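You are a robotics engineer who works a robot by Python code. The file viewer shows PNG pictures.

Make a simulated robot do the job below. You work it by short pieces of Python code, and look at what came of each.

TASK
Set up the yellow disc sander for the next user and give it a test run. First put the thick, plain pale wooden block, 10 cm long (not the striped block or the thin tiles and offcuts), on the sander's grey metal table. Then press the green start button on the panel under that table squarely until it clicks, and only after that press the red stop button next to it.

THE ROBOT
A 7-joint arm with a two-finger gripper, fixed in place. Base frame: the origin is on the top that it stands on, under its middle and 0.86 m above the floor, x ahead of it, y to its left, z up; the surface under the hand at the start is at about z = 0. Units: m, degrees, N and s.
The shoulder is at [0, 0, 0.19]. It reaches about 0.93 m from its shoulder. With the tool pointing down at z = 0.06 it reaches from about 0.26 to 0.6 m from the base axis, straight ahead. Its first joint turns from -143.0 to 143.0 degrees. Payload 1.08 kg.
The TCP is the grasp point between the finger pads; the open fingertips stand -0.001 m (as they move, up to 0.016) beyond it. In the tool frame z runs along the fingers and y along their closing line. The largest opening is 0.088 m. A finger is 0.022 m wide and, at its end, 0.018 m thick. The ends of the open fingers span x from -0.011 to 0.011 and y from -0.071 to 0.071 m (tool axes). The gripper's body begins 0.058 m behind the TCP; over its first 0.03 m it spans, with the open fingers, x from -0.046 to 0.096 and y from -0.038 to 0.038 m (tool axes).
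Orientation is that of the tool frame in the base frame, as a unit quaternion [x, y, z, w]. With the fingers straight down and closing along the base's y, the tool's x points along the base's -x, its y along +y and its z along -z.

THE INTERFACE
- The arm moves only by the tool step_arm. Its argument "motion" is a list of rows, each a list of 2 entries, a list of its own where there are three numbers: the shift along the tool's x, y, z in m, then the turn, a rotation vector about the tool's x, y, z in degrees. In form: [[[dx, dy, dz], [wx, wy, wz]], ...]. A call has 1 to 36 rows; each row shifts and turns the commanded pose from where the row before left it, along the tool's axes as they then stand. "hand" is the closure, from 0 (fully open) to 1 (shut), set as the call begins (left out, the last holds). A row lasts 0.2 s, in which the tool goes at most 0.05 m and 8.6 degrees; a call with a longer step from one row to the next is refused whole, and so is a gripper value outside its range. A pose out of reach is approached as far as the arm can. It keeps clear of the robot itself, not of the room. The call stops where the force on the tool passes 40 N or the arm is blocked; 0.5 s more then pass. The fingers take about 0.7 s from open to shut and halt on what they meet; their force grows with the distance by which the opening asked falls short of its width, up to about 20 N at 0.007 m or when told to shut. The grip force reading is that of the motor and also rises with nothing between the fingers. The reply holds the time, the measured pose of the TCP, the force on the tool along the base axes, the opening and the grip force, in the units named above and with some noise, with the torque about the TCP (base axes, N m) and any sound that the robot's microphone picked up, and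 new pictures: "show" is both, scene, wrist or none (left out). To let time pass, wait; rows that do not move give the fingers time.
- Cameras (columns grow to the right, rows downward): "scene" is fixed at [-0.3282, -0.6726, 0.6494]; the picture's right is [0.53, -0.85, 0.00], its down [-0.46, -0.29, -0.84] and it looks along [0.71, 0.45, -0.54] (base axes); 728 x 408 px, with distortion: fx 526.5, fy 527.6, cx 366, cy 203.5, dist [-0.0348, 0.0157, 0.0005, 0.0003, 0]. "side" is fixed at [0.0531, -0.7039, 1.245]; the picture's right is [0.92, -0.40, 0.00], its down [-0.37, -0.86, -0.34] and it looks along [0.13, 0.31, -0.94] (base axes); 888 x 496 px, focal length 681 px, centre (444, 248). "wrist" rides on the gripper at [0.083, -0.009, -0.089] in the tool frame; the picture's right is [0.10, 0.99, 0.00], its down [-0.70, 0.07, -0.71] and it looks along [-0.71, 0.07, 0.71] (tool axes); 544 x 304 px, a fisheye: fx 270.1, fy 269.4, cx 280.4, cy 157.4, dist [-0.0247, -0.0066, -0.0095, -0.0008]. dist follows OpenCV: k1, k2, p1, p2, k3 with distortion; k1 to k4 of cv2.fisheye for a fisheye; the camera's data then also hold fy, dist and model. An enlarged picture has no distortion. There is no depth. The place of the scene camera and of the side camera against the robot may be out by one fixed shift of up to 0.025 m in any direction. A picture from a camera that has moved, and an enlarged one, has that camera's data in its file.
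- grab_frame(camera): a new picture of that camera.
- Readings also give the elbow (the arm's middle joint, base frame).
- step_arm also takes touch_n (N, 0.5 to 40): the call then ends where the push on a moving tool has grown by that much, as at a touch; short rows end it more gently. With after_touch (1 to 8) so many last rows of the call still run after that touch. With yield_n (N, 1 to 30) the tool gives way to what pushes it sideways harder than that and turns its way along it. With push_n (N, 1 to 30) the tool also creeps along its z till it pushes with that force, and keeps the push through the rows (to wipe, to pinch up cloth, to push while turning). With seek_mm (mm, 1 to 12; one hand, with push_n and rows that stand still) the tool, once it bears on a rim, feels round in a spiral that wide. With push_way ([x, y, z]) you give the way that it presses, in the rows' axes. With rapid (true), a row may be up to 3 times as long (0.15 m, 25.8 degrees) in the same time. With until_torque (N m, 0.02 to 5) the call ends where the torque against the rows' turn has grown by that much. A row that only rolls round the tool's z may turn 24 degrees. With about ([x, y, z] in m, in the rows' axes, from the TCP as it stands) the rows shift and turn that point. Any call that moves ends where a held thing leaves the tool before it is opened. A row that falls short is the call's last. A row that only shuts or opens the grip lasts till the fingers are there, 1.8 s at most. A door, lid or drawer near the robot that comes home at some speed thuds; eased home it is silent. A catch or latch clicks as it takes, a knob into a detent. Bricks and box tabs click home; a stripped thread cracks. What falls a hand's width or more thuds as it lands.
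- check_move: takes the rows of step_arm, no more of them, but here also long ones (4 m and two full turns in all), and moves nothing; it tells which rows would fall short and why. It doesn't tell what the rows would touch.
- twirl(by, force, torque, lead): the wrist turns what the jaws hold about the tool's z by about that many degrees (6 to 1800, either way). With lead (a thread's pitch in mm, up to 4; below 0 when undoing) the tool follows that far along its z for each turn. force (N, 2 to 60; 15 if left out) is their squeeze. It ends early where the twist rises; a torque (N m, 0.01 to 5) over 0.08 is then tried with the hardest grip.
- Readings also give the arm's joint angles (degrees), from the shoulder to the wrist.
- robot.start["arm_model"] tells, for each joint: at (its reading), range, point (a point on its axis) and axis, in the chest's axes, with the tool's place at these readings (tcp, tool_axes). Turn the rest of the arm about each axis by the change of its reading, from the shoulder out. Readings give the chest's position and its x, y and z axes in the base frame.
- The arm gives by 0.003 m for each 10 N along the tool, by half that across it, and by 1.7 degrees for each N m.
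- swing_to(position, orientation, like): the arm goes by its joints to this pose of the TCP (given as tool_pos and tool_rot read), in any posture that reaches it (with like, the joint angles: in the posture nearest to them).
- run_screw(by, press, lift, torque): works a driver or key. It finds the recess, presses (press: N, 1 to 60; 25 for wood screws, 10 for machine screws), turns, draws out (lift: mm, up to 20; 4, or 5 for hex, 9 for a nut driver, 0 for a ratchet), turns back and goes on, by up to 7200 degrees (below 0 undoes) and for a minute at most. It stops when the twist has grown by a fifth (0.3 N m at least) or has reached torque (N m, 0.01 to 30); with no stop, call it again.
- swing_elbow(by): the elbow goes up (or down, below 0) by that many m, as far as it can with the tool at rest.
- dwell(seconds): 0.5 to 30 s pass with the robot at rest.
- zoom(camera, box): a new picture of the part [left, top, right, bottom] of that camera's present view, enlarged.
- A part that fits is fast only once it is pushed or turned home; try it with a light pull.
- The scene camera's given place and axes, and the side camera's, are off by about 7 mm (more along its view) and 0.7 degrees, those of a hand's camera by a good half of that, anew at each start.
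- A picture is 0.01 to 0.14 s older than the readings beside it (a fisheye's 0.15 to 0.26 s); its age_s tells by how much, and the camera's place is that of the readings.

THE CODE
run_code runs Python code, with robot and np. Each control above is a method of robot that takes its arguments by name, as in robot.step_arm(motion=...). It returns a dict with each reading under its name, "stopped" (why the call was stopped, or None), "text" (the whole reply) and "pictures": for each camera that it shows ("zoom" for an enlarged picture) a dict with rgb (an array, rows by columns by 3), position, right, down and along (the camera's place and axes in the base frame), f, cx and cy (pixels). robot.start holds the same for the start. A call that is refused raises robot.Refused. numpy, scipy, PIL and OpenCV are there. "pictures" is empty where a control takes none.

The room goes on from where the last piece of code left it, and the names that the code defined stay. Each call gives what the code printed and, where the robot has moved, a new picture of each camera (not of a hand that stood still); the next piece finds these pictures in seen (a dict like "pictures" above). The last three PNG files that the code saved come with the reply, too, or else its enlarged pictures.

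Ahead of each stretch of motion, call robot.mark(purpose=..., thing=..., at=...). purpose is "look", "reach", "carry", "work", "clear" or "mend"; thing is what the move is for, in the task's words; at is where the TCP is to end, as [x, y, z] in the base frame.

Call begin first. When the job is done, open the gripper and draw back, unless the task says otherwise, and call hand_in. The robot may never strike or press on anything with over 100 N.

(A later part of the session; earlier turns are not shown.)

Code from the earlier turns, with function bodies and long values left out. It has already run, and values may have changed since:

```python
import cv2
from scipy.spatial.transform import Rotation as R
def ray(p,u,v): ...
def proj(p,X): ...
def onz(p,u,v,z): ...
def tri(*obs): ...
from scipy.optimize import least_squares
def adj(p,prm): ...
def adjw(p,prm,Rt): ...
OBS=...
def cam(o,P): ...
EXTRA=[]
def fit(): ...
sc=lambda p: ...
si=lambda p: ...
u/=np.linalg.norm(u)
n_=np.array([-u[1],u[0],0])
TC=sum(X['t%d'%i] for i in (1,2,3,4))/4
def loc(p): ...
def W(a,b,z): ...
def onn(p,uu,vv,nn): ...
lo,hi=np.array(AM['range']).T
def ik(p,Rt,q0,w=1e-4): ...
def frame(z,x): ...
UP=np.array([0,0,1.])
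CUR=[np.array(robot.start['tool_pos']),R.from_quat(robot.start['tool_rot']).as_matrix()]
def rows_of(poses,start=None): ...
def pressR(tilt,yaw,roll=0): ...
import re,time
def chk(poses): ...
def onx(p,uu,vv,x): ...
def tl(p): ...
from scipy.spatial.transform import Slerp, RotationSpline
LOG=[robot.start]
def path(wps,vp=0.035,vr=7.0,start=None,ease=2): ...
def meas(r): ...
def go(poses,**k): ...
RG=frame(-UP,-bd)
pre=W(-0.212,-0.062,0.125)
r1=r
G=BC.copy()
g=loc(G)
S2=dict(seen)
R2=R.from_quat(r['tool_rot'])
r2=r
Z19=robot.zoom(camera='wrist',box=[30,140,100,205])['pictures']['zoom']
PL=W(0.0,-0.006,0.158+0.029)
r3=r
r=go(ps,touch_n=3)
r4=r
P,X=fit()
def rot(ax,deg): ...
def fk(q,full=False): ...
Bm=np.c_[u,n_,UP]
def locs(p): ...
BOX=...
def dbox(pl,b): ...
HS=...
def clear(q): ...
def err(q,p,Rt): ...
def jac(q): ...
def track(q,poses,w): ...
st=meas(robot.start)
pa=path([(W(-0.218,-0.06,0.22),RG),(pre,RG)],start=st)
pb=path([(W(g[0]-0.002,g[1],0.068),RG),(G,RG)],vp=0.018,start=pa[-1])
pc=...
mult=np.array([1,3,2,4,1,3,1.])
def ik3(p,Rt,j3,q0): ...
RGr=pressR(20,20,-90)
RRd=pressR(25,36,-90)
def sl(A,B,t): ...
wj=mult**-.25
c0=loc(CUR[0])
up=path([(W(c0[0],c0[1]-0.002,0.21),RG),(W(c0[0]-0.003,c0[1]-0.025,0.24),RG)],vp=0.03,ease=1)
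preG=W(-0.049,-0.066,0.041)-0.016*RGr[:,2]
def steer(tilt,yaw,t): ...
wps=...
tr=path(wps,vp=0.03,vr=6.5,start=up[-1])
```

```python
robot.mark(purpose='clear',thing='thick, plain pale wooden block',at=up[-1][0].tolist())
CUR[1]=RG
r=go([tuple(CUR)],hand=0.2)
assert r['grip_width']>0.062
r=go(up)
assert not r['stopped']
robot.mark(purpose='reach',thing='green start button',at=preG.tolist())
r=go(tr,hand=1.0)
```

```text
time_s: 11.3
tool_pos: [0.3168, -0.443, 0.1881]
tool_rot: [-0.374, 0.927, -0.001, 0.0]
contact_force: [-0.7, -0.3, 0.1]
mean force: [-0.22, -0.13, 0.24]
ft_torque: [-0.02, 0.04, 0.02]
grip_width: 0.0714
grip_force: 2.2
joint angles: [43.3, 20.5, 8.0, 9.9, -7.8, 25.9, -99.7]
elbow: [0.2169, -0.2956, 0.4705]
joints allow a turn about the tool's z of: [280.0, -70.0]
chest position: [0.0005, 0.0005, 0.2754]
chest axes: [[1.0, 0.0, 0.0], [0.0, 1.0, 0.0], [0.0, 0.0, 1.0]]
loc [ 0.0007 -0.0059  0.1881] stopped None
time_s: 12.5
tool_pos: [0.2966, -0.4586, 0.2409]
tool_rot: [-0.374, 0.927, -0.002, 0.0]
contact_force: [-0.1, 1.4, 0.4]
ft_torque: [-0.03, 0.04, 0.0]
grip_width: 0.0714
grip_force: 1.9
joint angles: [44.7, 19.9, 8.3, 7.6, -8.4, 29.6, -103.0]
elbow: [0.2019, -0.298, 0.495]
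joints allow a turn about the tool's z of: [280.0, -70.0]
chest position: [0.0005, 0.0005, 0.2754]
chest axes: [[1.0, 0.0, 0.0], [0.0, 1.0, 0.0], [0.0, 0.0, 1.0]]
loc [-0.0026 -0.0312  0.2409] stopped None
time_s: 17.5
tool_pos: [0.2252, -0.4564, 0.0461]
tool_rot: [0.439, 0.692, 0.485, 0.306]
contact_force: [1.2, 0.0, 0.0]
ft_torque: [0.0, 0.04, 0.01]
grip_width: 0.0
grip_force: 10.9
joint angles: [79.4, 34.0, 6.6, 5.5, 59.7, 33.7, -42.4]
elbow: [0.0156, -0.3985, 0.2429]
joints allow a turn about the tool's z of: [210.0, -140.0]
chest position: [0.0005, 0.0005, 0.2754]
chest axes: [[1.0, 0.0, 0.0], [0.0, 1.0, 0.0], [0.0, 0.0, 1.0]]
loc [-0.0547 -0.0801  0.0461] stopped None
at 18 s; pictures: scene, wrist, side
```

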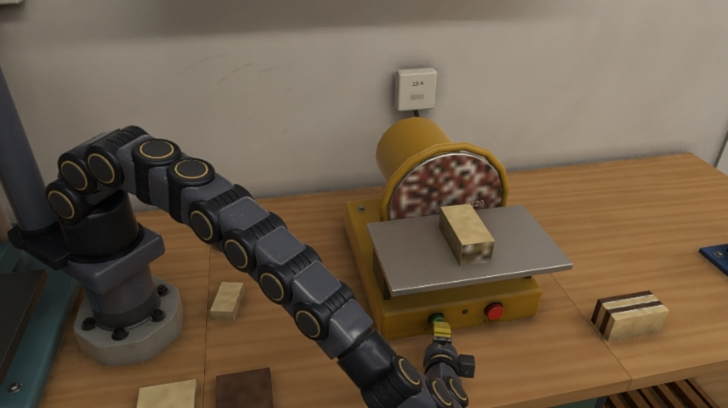

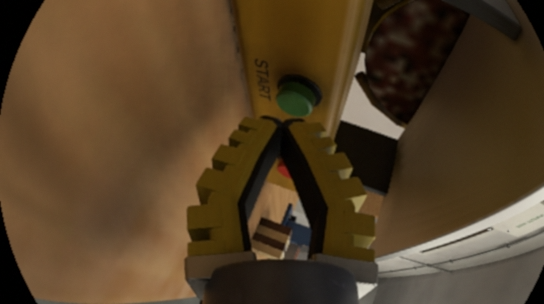

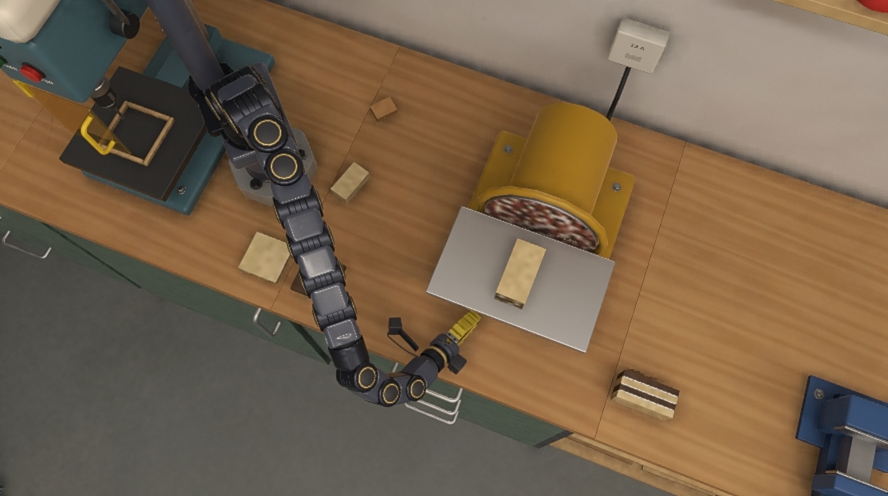

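```python
S5=dict(seen);r5=r;R5=R.from_quat(r['tool_rot'])
Z20=robot.zoom(camera='wrist',box=[235,65,340,170])['pictures']['zoom']
Z21=robot.zoom(camera='scene',box=[400,295,510,365])['pictures']['zoom']
Z22=robot.zoom(camera='side',box=[410,290,520,370])['pictures']['zoom']
for p in (Z20,Z21,Z22):print({a:(b if a!='rgb' else b.shape) for a,b in p.items()})
print(proj(adjw(Z20,P[12:18],R5),[X['green']]))
m=meas(r5)
print(proj(adjw(Z20,P[12:18],R5),[m[0]+m[1]@a for a in np.array([[0.011,0,0],[0.011,0,0.01],[0.011,0,0.016],[-0.011,0,0.0]])]))
print(m[1].T@n_,m[1].T@UP)
```

```text
{'position': array([ 0.1114, -0.4188,  0.0674]), 'right': array([0.2659, 0.2392, 0.9338]), 'down': array([-0.2782, -0.9085,  0.3119]), 'along': array([ 0.923 , -0.3427, -0.1751]), 'f': 1318.1, 'cx': 234.2, 'cy': 481.1, 'age_s': 0.243, 'rgb': (544, 544, 3)}
{'position': array([-0.3282, -0.6726,  0.6494]), 'right': array([ 0.5338, -0.8456,  0.    ]), 'down': array([-0.4584, -0.2893, -0.8404]), 'along': array([ 0.7106,  0.4486, -0.542 ]), 'f': 3052.1, 'cx': -154.2, 'cy': -530.1, 'age_s': 0.083, 'rgb': (409, 728, 3)}
{'position': array([ 0.0531, -0.7039,  1.245 ]), 'right': array([ 0.9181, -0.3963,  0.    ]), 'down': array([-0.3734, -0.865 , -0.3352]), 'along': array([ 0.1328,  0.3078, -0.9421]), 'f': 4224.5, 'cx': 313.8, 'cy': -260.4, 'age_s': 0.06, 'rgb': (496, 888, 3)}
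[[339.507  219.7106]]
[[279.2956 354.668 ]
 [276.9363 286.8206]
 [275.6435 249.642 ]
 [252.6458 520.6489]]
[0.3381 0.3217 0.8844] [ 0.0023  0.9395 -0.3426]
at 18 s; pictures: 092_zoom.png, 093_zoom.png, 094_zoom.png
```

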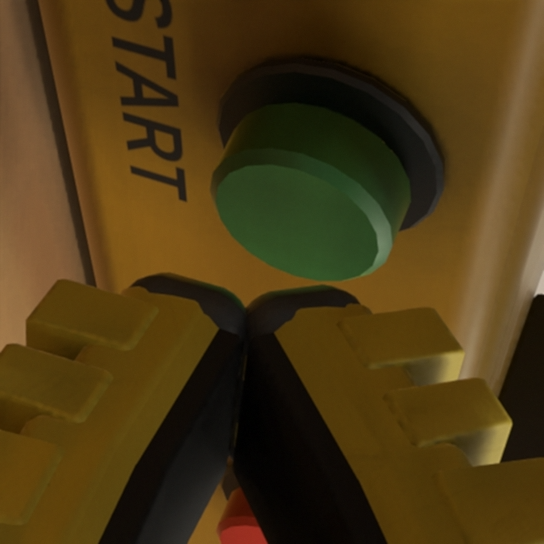

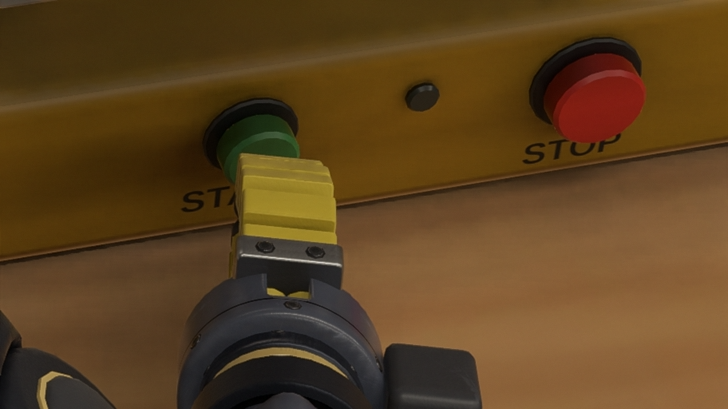

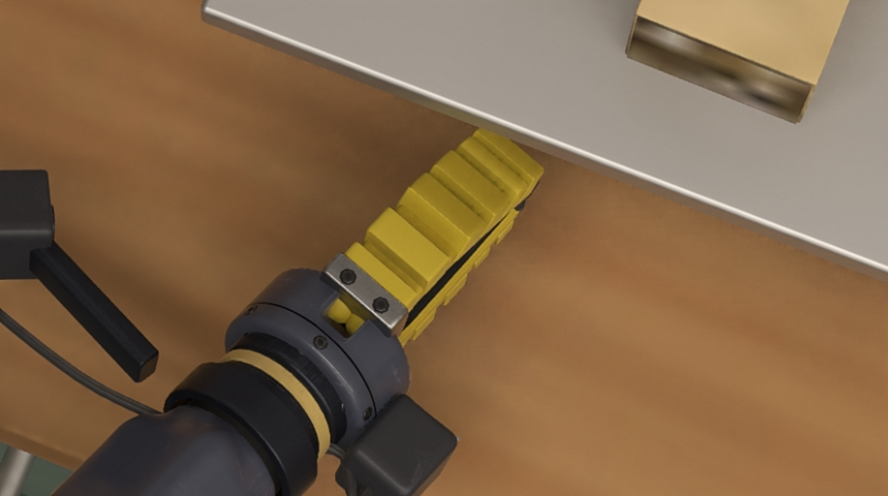

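```python
OBS['green'].append(('w',Z20,297,222,R5))
OBS['s3']=[('sc',Z21,265,247),('si',Z22,347,276)]
OBS['s4']=[('sc',Z21,315,251),('si',Z22,380,305)]
m5=meas(r5);t5=lambda p:m5[1].T@(p-m5[0]);m0=meas(robot.start);t0_=lambda p:m0[1].T@(p-m0[0])
def ontx(c,uu,vv,x,m):
    o,d=ray(c,uu,vv);o=m[1].T@(o-m[0]);d=m[1].T@d;return o+d*(x-o[0])/d[0]
def fit2():
    names=list(OBS)
    X0=np.array([tri(*[(o[1],o[2],o[3]) for o in OBS[n]])[0] for n in names])
    views=list({id(o[4]) for n in names for o in OBS[n] if o[0]=='w'})
    nv=len(views)
    def res(v):
        P=v[:21];V=v[21:21+6*nv].reshape(-1,6);X=dict(zip(names,v[21+6*nv:].reshape(-1,3)));r=[]
        for n in names:
            for o in OBS[n]:
                c=cam(o,P)
                if o[0]=='w':c=adj(c,V[views.index(id(o[4]))])
                oo,d=ray(c,o[2],o[3]);e=X[n]-oo;e/=np.linalg.norm(e)
                r+=list(np.cross(e,d)/(0.002 if o[0]=='w' else 0.0007))
        a=np.radians(0.5)
        r+=list(P[0:3]/0.005)+list(P[3:6]/a)+list(P[6:9]/0.005)+list(P[9:12]/a)+list(P[12:15]/0.003)+list(P[15:18]/(a*.6))+list(P[18:21]/0.015)
        r+=list((V/[.001,.001,.001,.003,.003,.003]).ravel())
        sa=t0_((X['s1']+X['s2'])/2);sb=t5((X['s3']+X['s4'])/2)
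        r+=[sa[0]/0.001,sb[0]/0.001,(sa[2]-sb[2])/0.002,(sa[1]+sb[1])/0.002,(X['tip'][0]-0.1265)/0.001,(X['tip'][1]+0.3101+0.064)/0.004,(X['tip'][2]-0.427)/0.003]
        r+=[(np.hypot(*X['k1'][:2])-np.hypot(*X['k2'][:2]))/0.001,X['b3l'][2]/0.001,(X['t4'][2]-0.160)/0.001]
        for g in 'bt':
            zs=np.array([X[g+str(i)][2] for i in (1,2,3,4)]);r+=list((zs-zs.mean())/0.0005)
        r+=[(np.linalg.norm(X['b1']-X['b4'])-0.1)/0.001,(X['green'][2]-X['red'][2])/0.0005]
        c=adjw(Z20,P[12:18],R5)
        r+=[ontx(c,246,330,0.009,m5)[1]/0.0007,ontx(c,236,440,-0.009,m5)[1]/0.0007]
        return np.array(r)
    s=least_squares(res,np.r_[np.zeros(21+6*nv),X0.ravel()],x_scale=0.01,max_nfev=12)
    print('cost',s.cost,len(s.fun));print(s.x[:21].reshape(-1,3));print(s.x[21:21+6*nv].reshape(-1,6)[views.index(id(R5))])
    return s.x[:21],dict(zip(names,s.x[21+6*nv:].reshape(-1,3)))
P,X=fit2()
for n in ('t4','green','red','led','b1'):print(n,loc(X[n]))
c=adjw(Z20,P[12:18],R5)
print(proj(c,[X['green']]))
nt=m5[1].T@n_
for nm,a,x in [('up tip',(300,287),0.008),('up tip2',(330,287),0.008),('up tip3',(352,295),0.008),('rib',(432,309),0.0105),('rib2',(485,380),0.0105),('low tip',(170,274),0.008),('low tip2',(225,290),0.008)]:
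    pt=ontx(c,*a,x,m5);print(nm,pt,round(pt@nt,4),loc(m5[0]+m5[1]@pt))
```

```text
cost 23.760243322295285 262
[[ 0.0005  0.0009  0.0031]
 [-0.002   0.0002  0.01  ]
 [ 0.001  -0.0004 -0.0029]
 [ 0.0008  0.0007 -0.0034]
 [ 0.0044  0.0008 -0.0015]
 [ 0.0007 -0.0035  0.0081]
 [ 0.0135  0.005   0.0019]]
[ 0.     -0.0002  0.0002 -0.0001 -0.0003 -0.0003]
t4 [-0.1361 -0.0851  0.1586]
green [-0.0485 -0.0484  0.0405]
red [ 0.0505 -0.0479  0.0404]
led [ 0.0017 -0.0384  0.0447]
b1 [-0.2043 -0.0092  0.0398]
[[298.9731 225.1269]]
up tip [0.008  0.0049 0.0163] 0.0187 [-0.0565 -0.0613  0.0451]
up tip2 [0.008  0.0079 0.0167] 0.0201 [-0.056  -0.06    0.0478]
up tip3 [0.008  0.0101 0.0157] 0.0198 [-0.0561 -0.0602  0.0502]
rib [0.0105 0.0172 0.0112] 0.019 [-0.059  -0.0611  0.0585]
rib2 [0.0105 0.0211 0.0012] 0.0114 [-0.0617 -0.0687  0.0656]
low tip [ 0.008  -0.0082  0.0167] 0.0149 [-0.0579 -0.0652  0.0327]
low tip2 [ 0.008  -0.0027  0.0149] 0.015 [-0.0578 -0.0651  0.0385]
at 18 s; pictures: none, as the robot has not moved
```

```python
TIP=np.array([0.008,0.008,0.0165])
def tp(a,b,z,Rm):return (W(a,b,z)-Rm@TIP,Rm)
ps=[tp(-0.0535,-0.059,0.0455,RGr),tp(-0.0505,-0.057,0.0425,RGr),tp(-0.0488,-0.054,0.041,RGr)]+[tp(-0.0488,nn,0.041,RGr) for nn in (-0.051,-0.049,-0.0475,-0.046,-0.0445,-0.043,-0.0415,-0.040)]
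robot.mark(purpose='work',thing='green start button',at=ps[-2][0].tolist())
r=go(ps,touch_n=10)
m=meas(r);print(loc(m[0]+m[1]@TIP))
```

```text
time_s: 20.0
tool_pos: [0.2425, -0.4473, 0.0394]
tool_rot: [0.44, 0.692, 0.483, 0.308]
contact_force: [-4.0, -2.5, 1.0]
ft_torque: [0.0, -0.07, 0.06]
grip_width: 0.0
grip_force: 11.0
joint angles: [78.5, 33.7, 6.0, 6.5, 60.5, 32.6, -44.1]
elbow: [0.0289, -0.3989, 0.2409]
joints allow a turn about the tool's z of: [210.0, -140.0]
chest position: [0.0005, 0.0005, 0.2754]
chest axes: [[1.0, 0.0, 0.0], [0.0, 1.0, 0.0], [0.0, 0.0, 1.0]]
heard: click
loc [-0.0489 -0.0614  0.0394] stopped None
[-0.0502 -0.0415  0.0412]
at 20 s; pictures: scene, wrist, side
```

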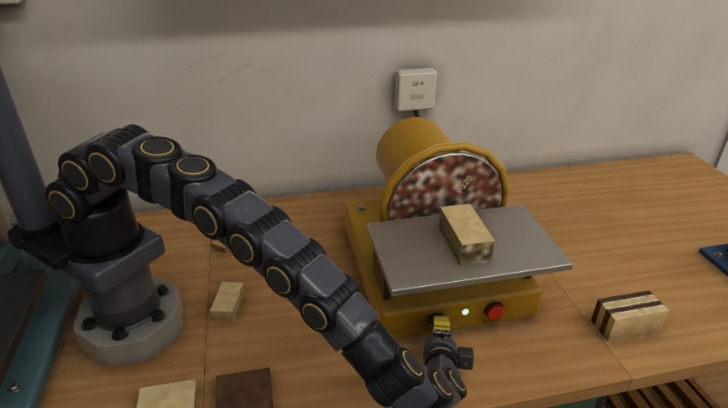

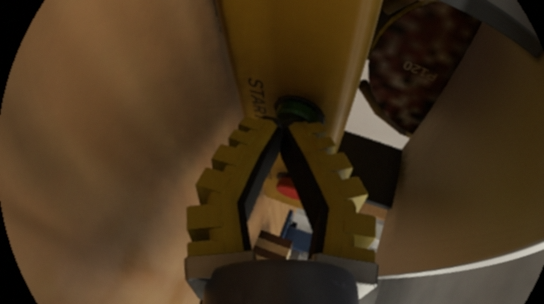

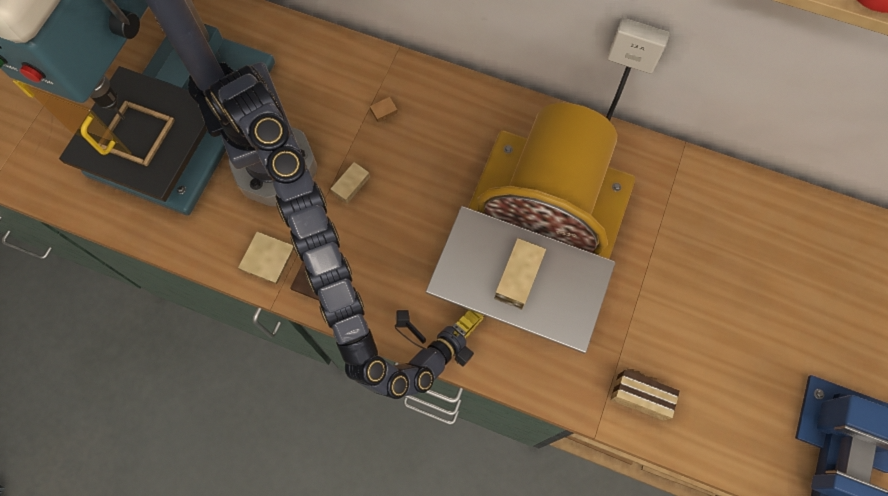

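```python
RRd=pressR(23,37,-90);TIPR=np.array([0.009,0.011,0.015])
def tpr(a,b,z):return (W(a,b,z)-RRd@TIPR,RRd)
pa=[tp(-0.0488,-0.046,0.041,RGr),tp(-0.0488,-0.055,0.041,RGr)]
ps=pa+path([tp(-0.036,-0.065,0.041,sl(RGr,RRd,0.18)),tp(0.0,-0.067,0.04,sl(RGr,RRd,0.6)),tpr(0.04,-0.065,0.0405),tpr(0.051,-0.059,0.0405)],vp=0.022,start=pa[-1],ease=1)
for (p,Rm),(q,e) in zip(ps,track(r['joint angles'],ps,wj)):print(loc(p+Rm@TIP).round(3),q.round(1),round(e,4),*clear(q))
tx=chk(ps+[tpr(0.051,-0.038,0.0405)]);print(tx)
if tx=='every row is in reach':
    robot.mark(purpose='reach',thing='red stop button',at=ps[-1][0].tolist())
    r=go(ps)
    r6=r;R6=R.from_quat(r['tool_rot']);m6=meas(r)
    Z23=robot.zoom(camera='wrist',box=[235,65,340,170])['pictures']['zoom']
    Z24=robot.zoom(camera='scene',box=[415,285,535,355])['pictures']['zoom']
    print(proj(adjw(Z23,P[12:18],R6),[X['red'],m6[0]+m6[1]@TIPR,m6[0]+m6[1]@TIPR+0.011*n_]),loc(m6[0]+m6[1]@TIPR))
```

```text
[-0.049 -0.046  0.041] [ 78.6  34.1   6.    5.9  60.8  32.9 -43.1] 0.0 bench 0.05 bench 0.024
[-0.049 -0.055  0.041] [ 79.1  34.8   6.2   4.7  61.1  33.6 -41.1] 0.0 bench 0.05 bench 0.024
[-0.041 -0.062  0.041] [ 79.2  35.2   6.3   4.   62.3  33.4 -39. ] 0.0 bench 0.051 bench 0.024
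[-0.02  -0.066  0.041] [ 78.9  35.2   6.    3.9  64.7  32.  -36.4] 0.0 bench 0.053 bench 0.025
[ 0.001 -0.067  0.04 ] [ 78.4  35.3   5.5   3.9  67.   30.4 -34.1] 0.0 bench 0.053 bench 0.025
[ 0.022 -0.067  0.038] [ 77.8  35.7   4.8   3.2  69.   29.  -30.8] 0.0 bench 0.053 bench 0.025
[ 0.043 -0.065  0.037] [ 77.2  36.3   4.1   2.2  70.5  27.8 -27.1] 0.0 bench 0.053 bench 0.024
[ 0.052 -0.059  0.037] [ 77.   37.    3.7   0.8  70.7  27.8 -23.8] 0.0106 bench 0.058 bench 0.029
every row is in reach
time_s: 24.7
tool_pos: [0.298, -0.5282, 0.0373]
tool_rot: [0.546, 0.631, 0.416, 0.362]
contact_force: [0.4, -0.3, 0.5]
ft_torque: [-0.02, 0.01, -0.02]
grip_width: 0.0
grip_force: 11.1
joint angles: [76.5, 37.1, 4.0, 0.8, 70.7, 27.9, -23.8]
elbow: [0.0559, -0.3941, 0.2097]
joints allow a turn about the tool's z of: [190.0, -150.0]
chest position: [0.0005, 0.0005, 0.2754]
chest axes: [[1.0, 0.0, 0.0], [0.0, 1.0, 0.0], [0.0, 0.0, 1.0]]
loc [ 0.0475 -0.0795  0.0373] stopped None
[[390.481  190.5421]
 [358.258  303.6754]
 [398.4238 202.9763]] [ 0.0512 -0.0596  0.0415]
at 26 s; pictures: scene, wrist, side, 099_zoom.png, 100_zoom.png
```

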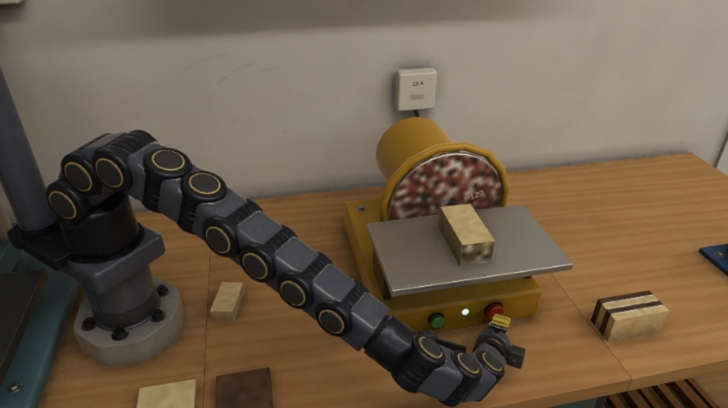

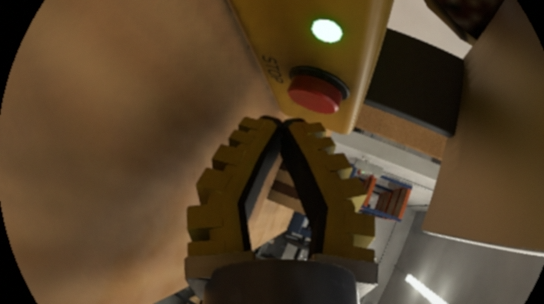

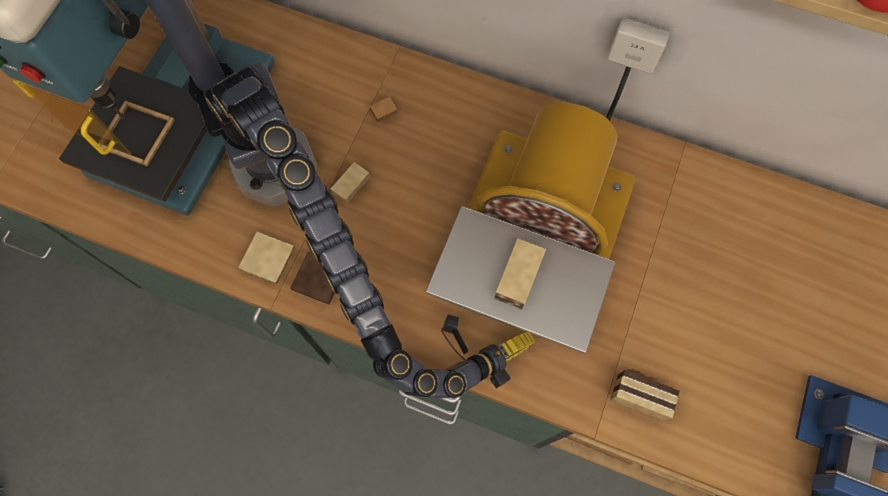

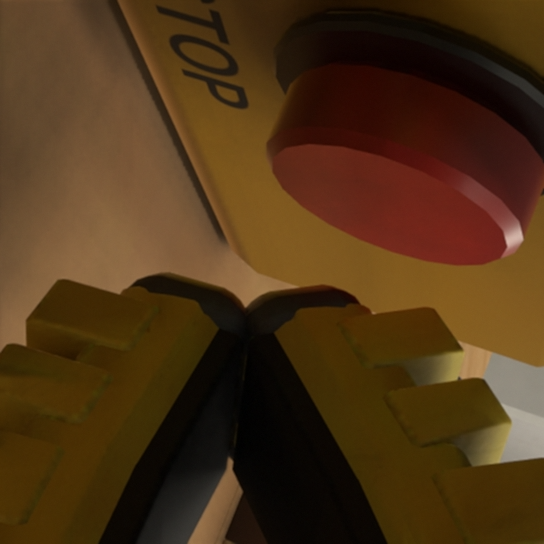

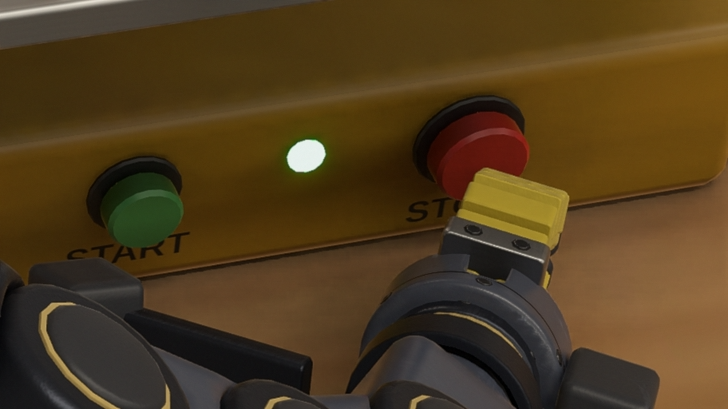

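```python
ps=[tpr(0.051,nn,0.0405) for nn in (-0.0555,-0.052,-0.0495,-0.048,-0.0465,-0.045,-0.0435,-0.042,-0.0405)]
robot.mark(purpose='work',thing='red stop button',at=ps[-1][0].tolist())
r=go(ps,touch_n=10)
m=meas(r);print(loc(m[0]+m[1]@TIPR))
```

```text
time_s: 28.9
tool_pos: [0.3092, -0.5173, 0.037]
tool_rot: [0.547, 0.631, 0.414, 0.362]
contact_force: [-2.4, -4.7, -3.3]
ft_torque: [0.0, 0.06, -0.06]
grip_width: 0.0
grip_force: 11.2
joint angles: [76.0, 35.2, 3.4, 4.0, 71.3, 26.4, -30.0]
elbow: [0.0692, -0.3956, 0.2269]
joints allow a turn about the tool's z of: [200.0, -150.0]
chest position: [0.0005, 0.0005, 0.2754]
chest axes: [[1.0, 0.0, 0.0], [0.0, 1.0, 0.0], [0.0, 0.0, 1.0]]
heard: click
loc [ 0.0478 -0.0639  0.037 ] stopped None
[ 0.0515 -0.044   0.0411]
at 29 s; pictures: scene, wrist, side
```

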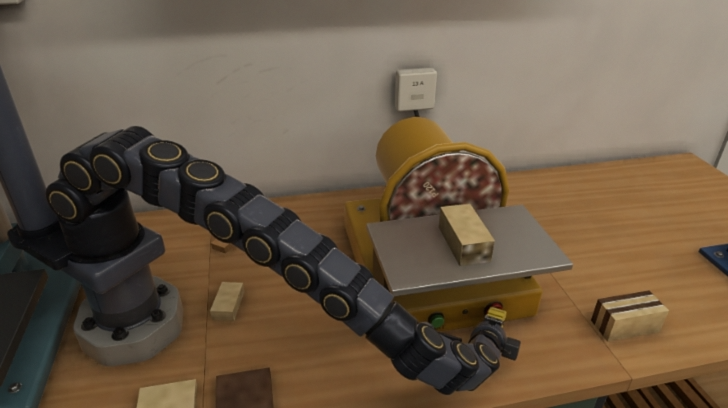

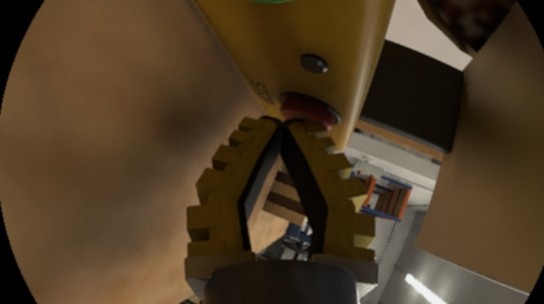

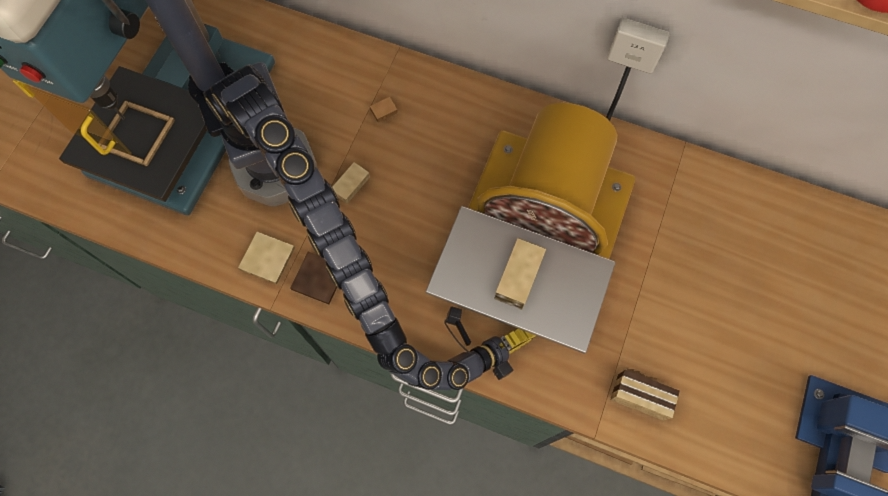

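```python
pa=[tpr(0.051,-0.047,0.0405),tpr(0.0505,-0.054,0.041)]
Ra=pressR(30,46,-90);Rb=pressR(38,52,-90)
ps=pa+path([tpr(0.033,-0.073,0.052),(W(-0.03,-0.16,0.115),Ra),(W(-0.085,-0.205,0.22),Rb)],vp=0.03,start=pa[-1],ease=1)
def fcl(p,Rm):
    F=locs(p+np.array([[x,y,z] for x in(-.011,.011) for y,z in((-.071,-.005),(-.04,.013),(0,.017),(.04,.013),(.071,-.005))])@Rm.T)
    return min(min(dbox(F,b).min() for b in BOX.values()),F[:,2].min())
cl=[fcl(*a) for a in ps]
for (p,Rm),(q,e),c_ in zip(ps,track(r['joint angles'],ps,wj),cl):print(loc(p).round(3),q.round(1),round(e,4),*clear(q),round(c_,3))
tx=chk(ps);print(tx)
k=next(i for i in range(len(ps)) if min(cl[i:])>0.025);print(k)
if tx=='every row is in reach' and k<len(ps)-2:
    robot.mark(purpose='clear',thing='red stop button',at=ps[-1][0].tolist())
    r=go(ps[:k+1])
    if not r['stopped']: r=go(ps[k+1:],hand=0.0)
```

```text
[ 0.047 -0.067  0.036] [ 76.1  35.8   3.5   3.1  71.2  26.9 -28.3] 0.0 bench 0.053 bench 0.024 -0.027
[ 0.047 -0.074  0.037] [ 76.4  36.4   3.8   2.1  70.9  27.4 -26.3] 0.0 bench 0.054 bench 0.025 -0.027
[ 0.037 -0.084  0.042] [ 76.9  35.5   4.4   3.2  70.4  27.7 -28.6] 0.0002 bench 0.059 bench 0.03 -0.021
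[ 0.02  -0.104  0.056] [ 77.6  33.2   5.8   6.   68.4  27.5 -33.2] 0.0 bench 0.075 table 0.043 -0.007
[ 0.004 -0.123  0.072] [ 78.3  30.8   7.    8.6  65.7  26.7 -36. ] 0.0 table 0.091 table 0.037 0.01
[-0.012 -0.141  0.09 ] [ 79.4  28.7   8.   10.5  62.7  26.  -37.2] 0.0 table 0.102 table 0.038 0.027
[-0.027 -0.157  0.11 ] [ 80.8  26.7   8.8  12.3  59.7  25.1 -37.5] 0.0 table 0.114 table 0.047 0.043
[-0.041 -0.17   0.132] [ 82.6  24.8   9.   13.6  56.3  24.5 -36.3] 0.0002 table 0.127 table 0.061 0.056
[-0.055 -0.183  0.156] [ 84.6  23.    8.9  14.5  53.1  24.1 -34.1] 0.0 table 0.143 table 0.08 0.071
[-0.068 -0.193  0.181] [ 86.6  21.4   8.5  15.3  50.3  23.8 -31.3] 0.0 table 0.161 table 0.103 0.09
[-0.079 -0.202  0.207] [ 88.6  19.7   7.9  15.9  47.8  23.7 -28.1] 0.0 table 0.181 table 0.127 0.106
[-0.085 -0.205  0.22 ] [ 89.6  18.9   7.5  16.2  46.8  23.7 -26.3] 0.0001 table 0.191 table 0.14 0.114
every row is in reach
5
time_s: 32.4
tool_pos: [0.2108, -0.5289, 0.0902]
tool_rot: [0.593, 0.616, 0.374, 0.36]
contact_force: [0.1, 0.0, 0.4]
ft_torque: [0.01, 0.02, 0.0]
grip_width: 0.0
grip_force: 11.3
joint angles: [77.5, 28.8, 9.5, 10.5, 62.0, 26.3, -37.6]
elbow: [0.0047, -0.395, 0.3164]
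joints allow a turn about the tool's z of: [210.0, -130.0]
chest position: [0.0005, 0.0005, 0.2754]
chest axes: [[1.0, 0.0, 0.0], [0.0, 1.0, 0.0], [0.0, 0.0, 1.0]]
loc [-0.0137 -0.1416  0.0902] stopped None
time_s: 34.0
tool_pos: [0.115, -0.5234, 0.2212]
tool_rot: [0.672, 0.598, 0.29, 0.327]
contact_force: [-0.3, -0.9, 1.0]
ft_torque: [0.01, -0.03, -0.02]
grip_width: 0.088
grip_force: 0.1
joint angles: [86.7, 18.9, 10.0, 15.9, 43.4, 23.9, -25.5]
elbow: [-0.0587, -0.3489, 0.4605]
joints allow a turn about the tool's z of: [200.0, -150.0]
chest position: [0.0005, 0.0005, 0.2754]
chest axes: [[1.0, 0.0, 0.0], [0.0, 1.0, 0.0], [0.0, 0.0, 1.0]]
loc [-0.0854 -0.2053  0.2212] stopped None
at 34 s; pictures: scene, wrist, side
```

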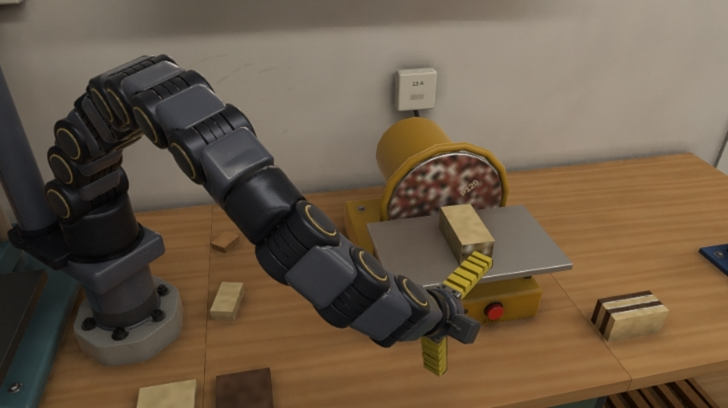

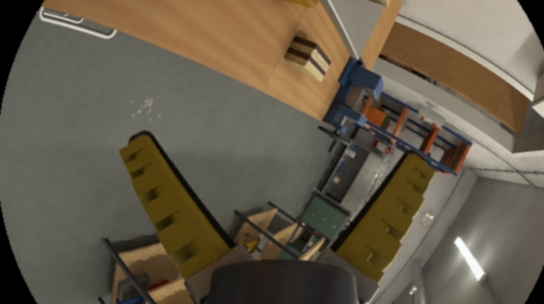

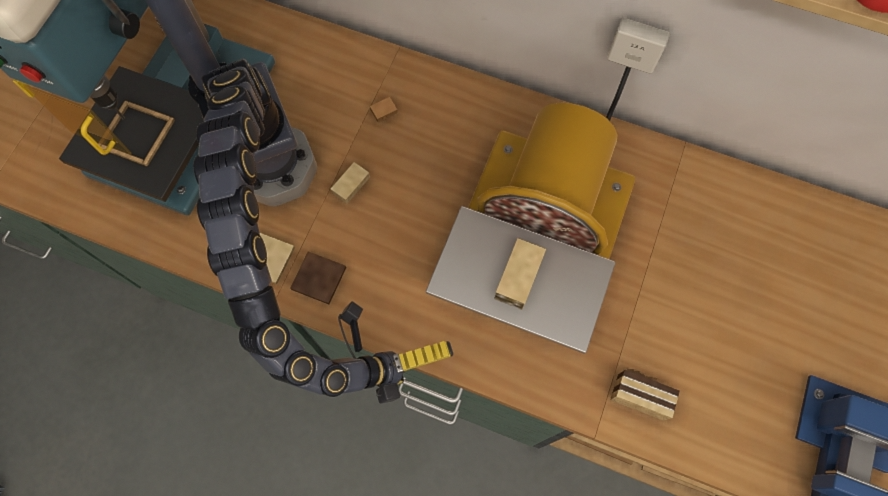

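```python
a=robot.zoom(camera='scene',box=[370,135,570,335])
time.sleep(1.3)
b=robot.zoom(camera='scene',box=[370,135,570,335])
print(a['text'],b['text'])
A,B_=[cv2.GaussianBlur(z['pictures']['zoom']['rgb'],(0,0),2).astype(float) for z in(a,b)]
print(np.abs(A-B_).max(),np.abs(A-B_).mean())
```

```text
2.04 times; it has an f, cx and cy of its own 2.04 times; it has an f, cx and cy of its own
2.0 0.20590177955703629
at 34 s; pictures: 108_zoom.png, 109_zoom.png
```

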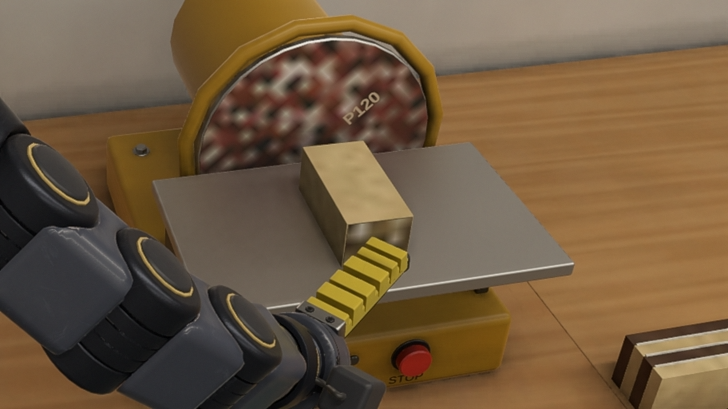

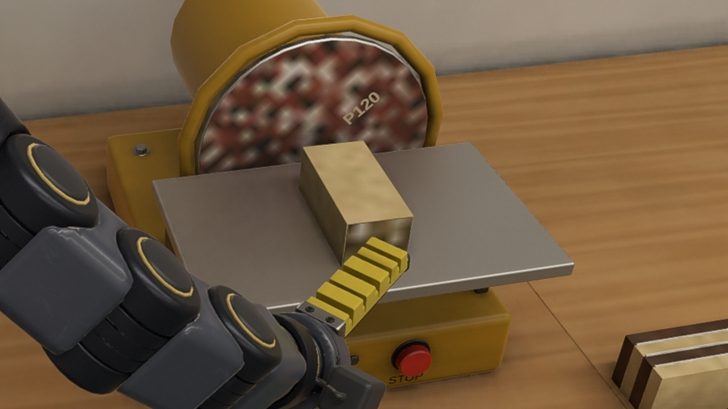

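```python
d=robot.dwell(seconds=0.5);print(d['text'])
b=robot.zoom(camera='scene',box=[370,135,570,335])
B_=cv2.GaussianBlur(b['pictures']['zoom']['rgb'],(0,0),2).astype(float)
print(np.abs(A-B_)[40:140,220:420].max(),np.abs(A-B_)[40:140,220:420].mean())
```

```text
time_s: 34.5
tool_pos: [0.1154, -0.5236, 0.221]
tool_rot: [0.672, 0.598, 0.29, 0.327]
contact_force: [-0.4, 0.3, 0.3]
mean force: [0.22, -0.15, 0.25]
ft_torque: [0.0, 0.02, -0.04]
grip_width: 0.088
grip_force: 0.1
joint angles: [86.7, 18.9, 10.0, 15.9, 43.4, 23.9, -25.6]
elbow: [-0.0559, -0.351, 0.4623]
chest position: [0.0005, 0.0005, 0.2754]
chest axes: [[1.0, 0.0, 0.0], [0.0, 1.0, 0.0], [0.0, 0.0, 1.0]]
1.0 0.20956666666666668
at 34 s; pictures: scene, wrist, side, 111_zoom.png
```

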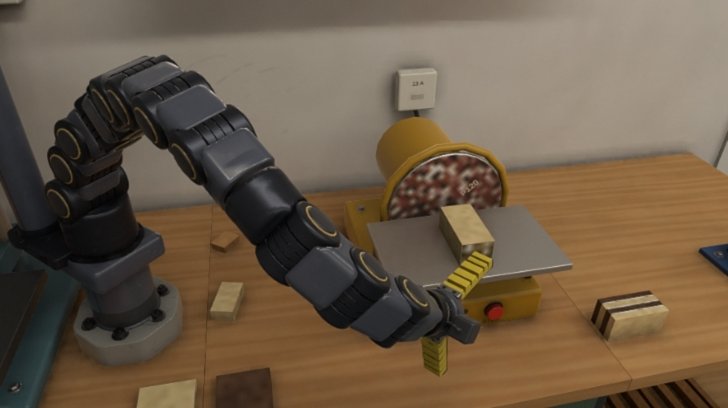

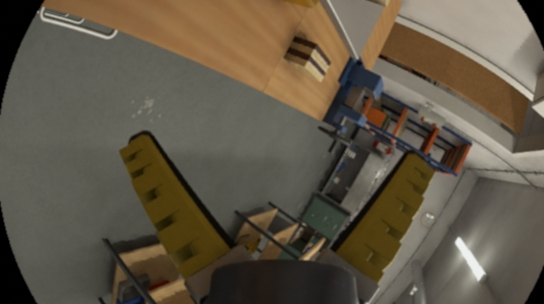

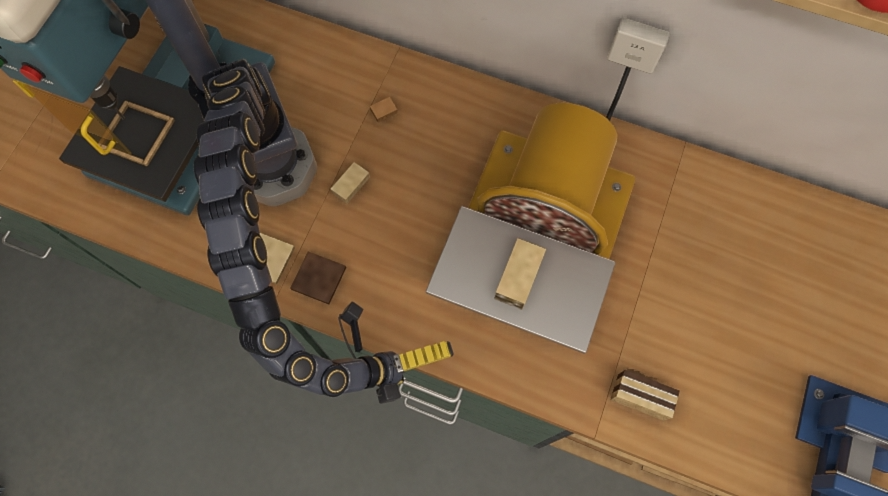

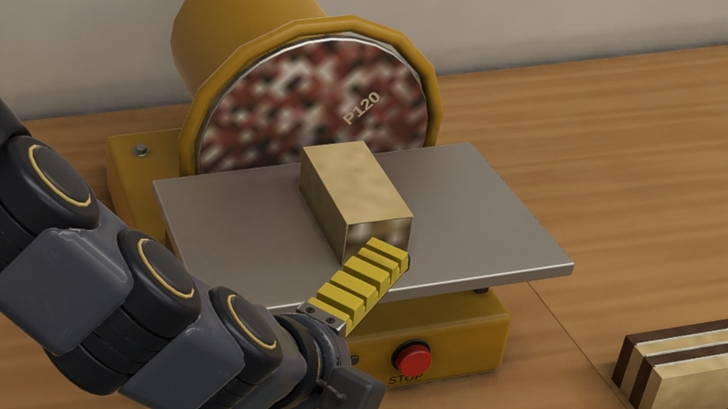

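Request:
hand_in()

```text
Handed in.
```

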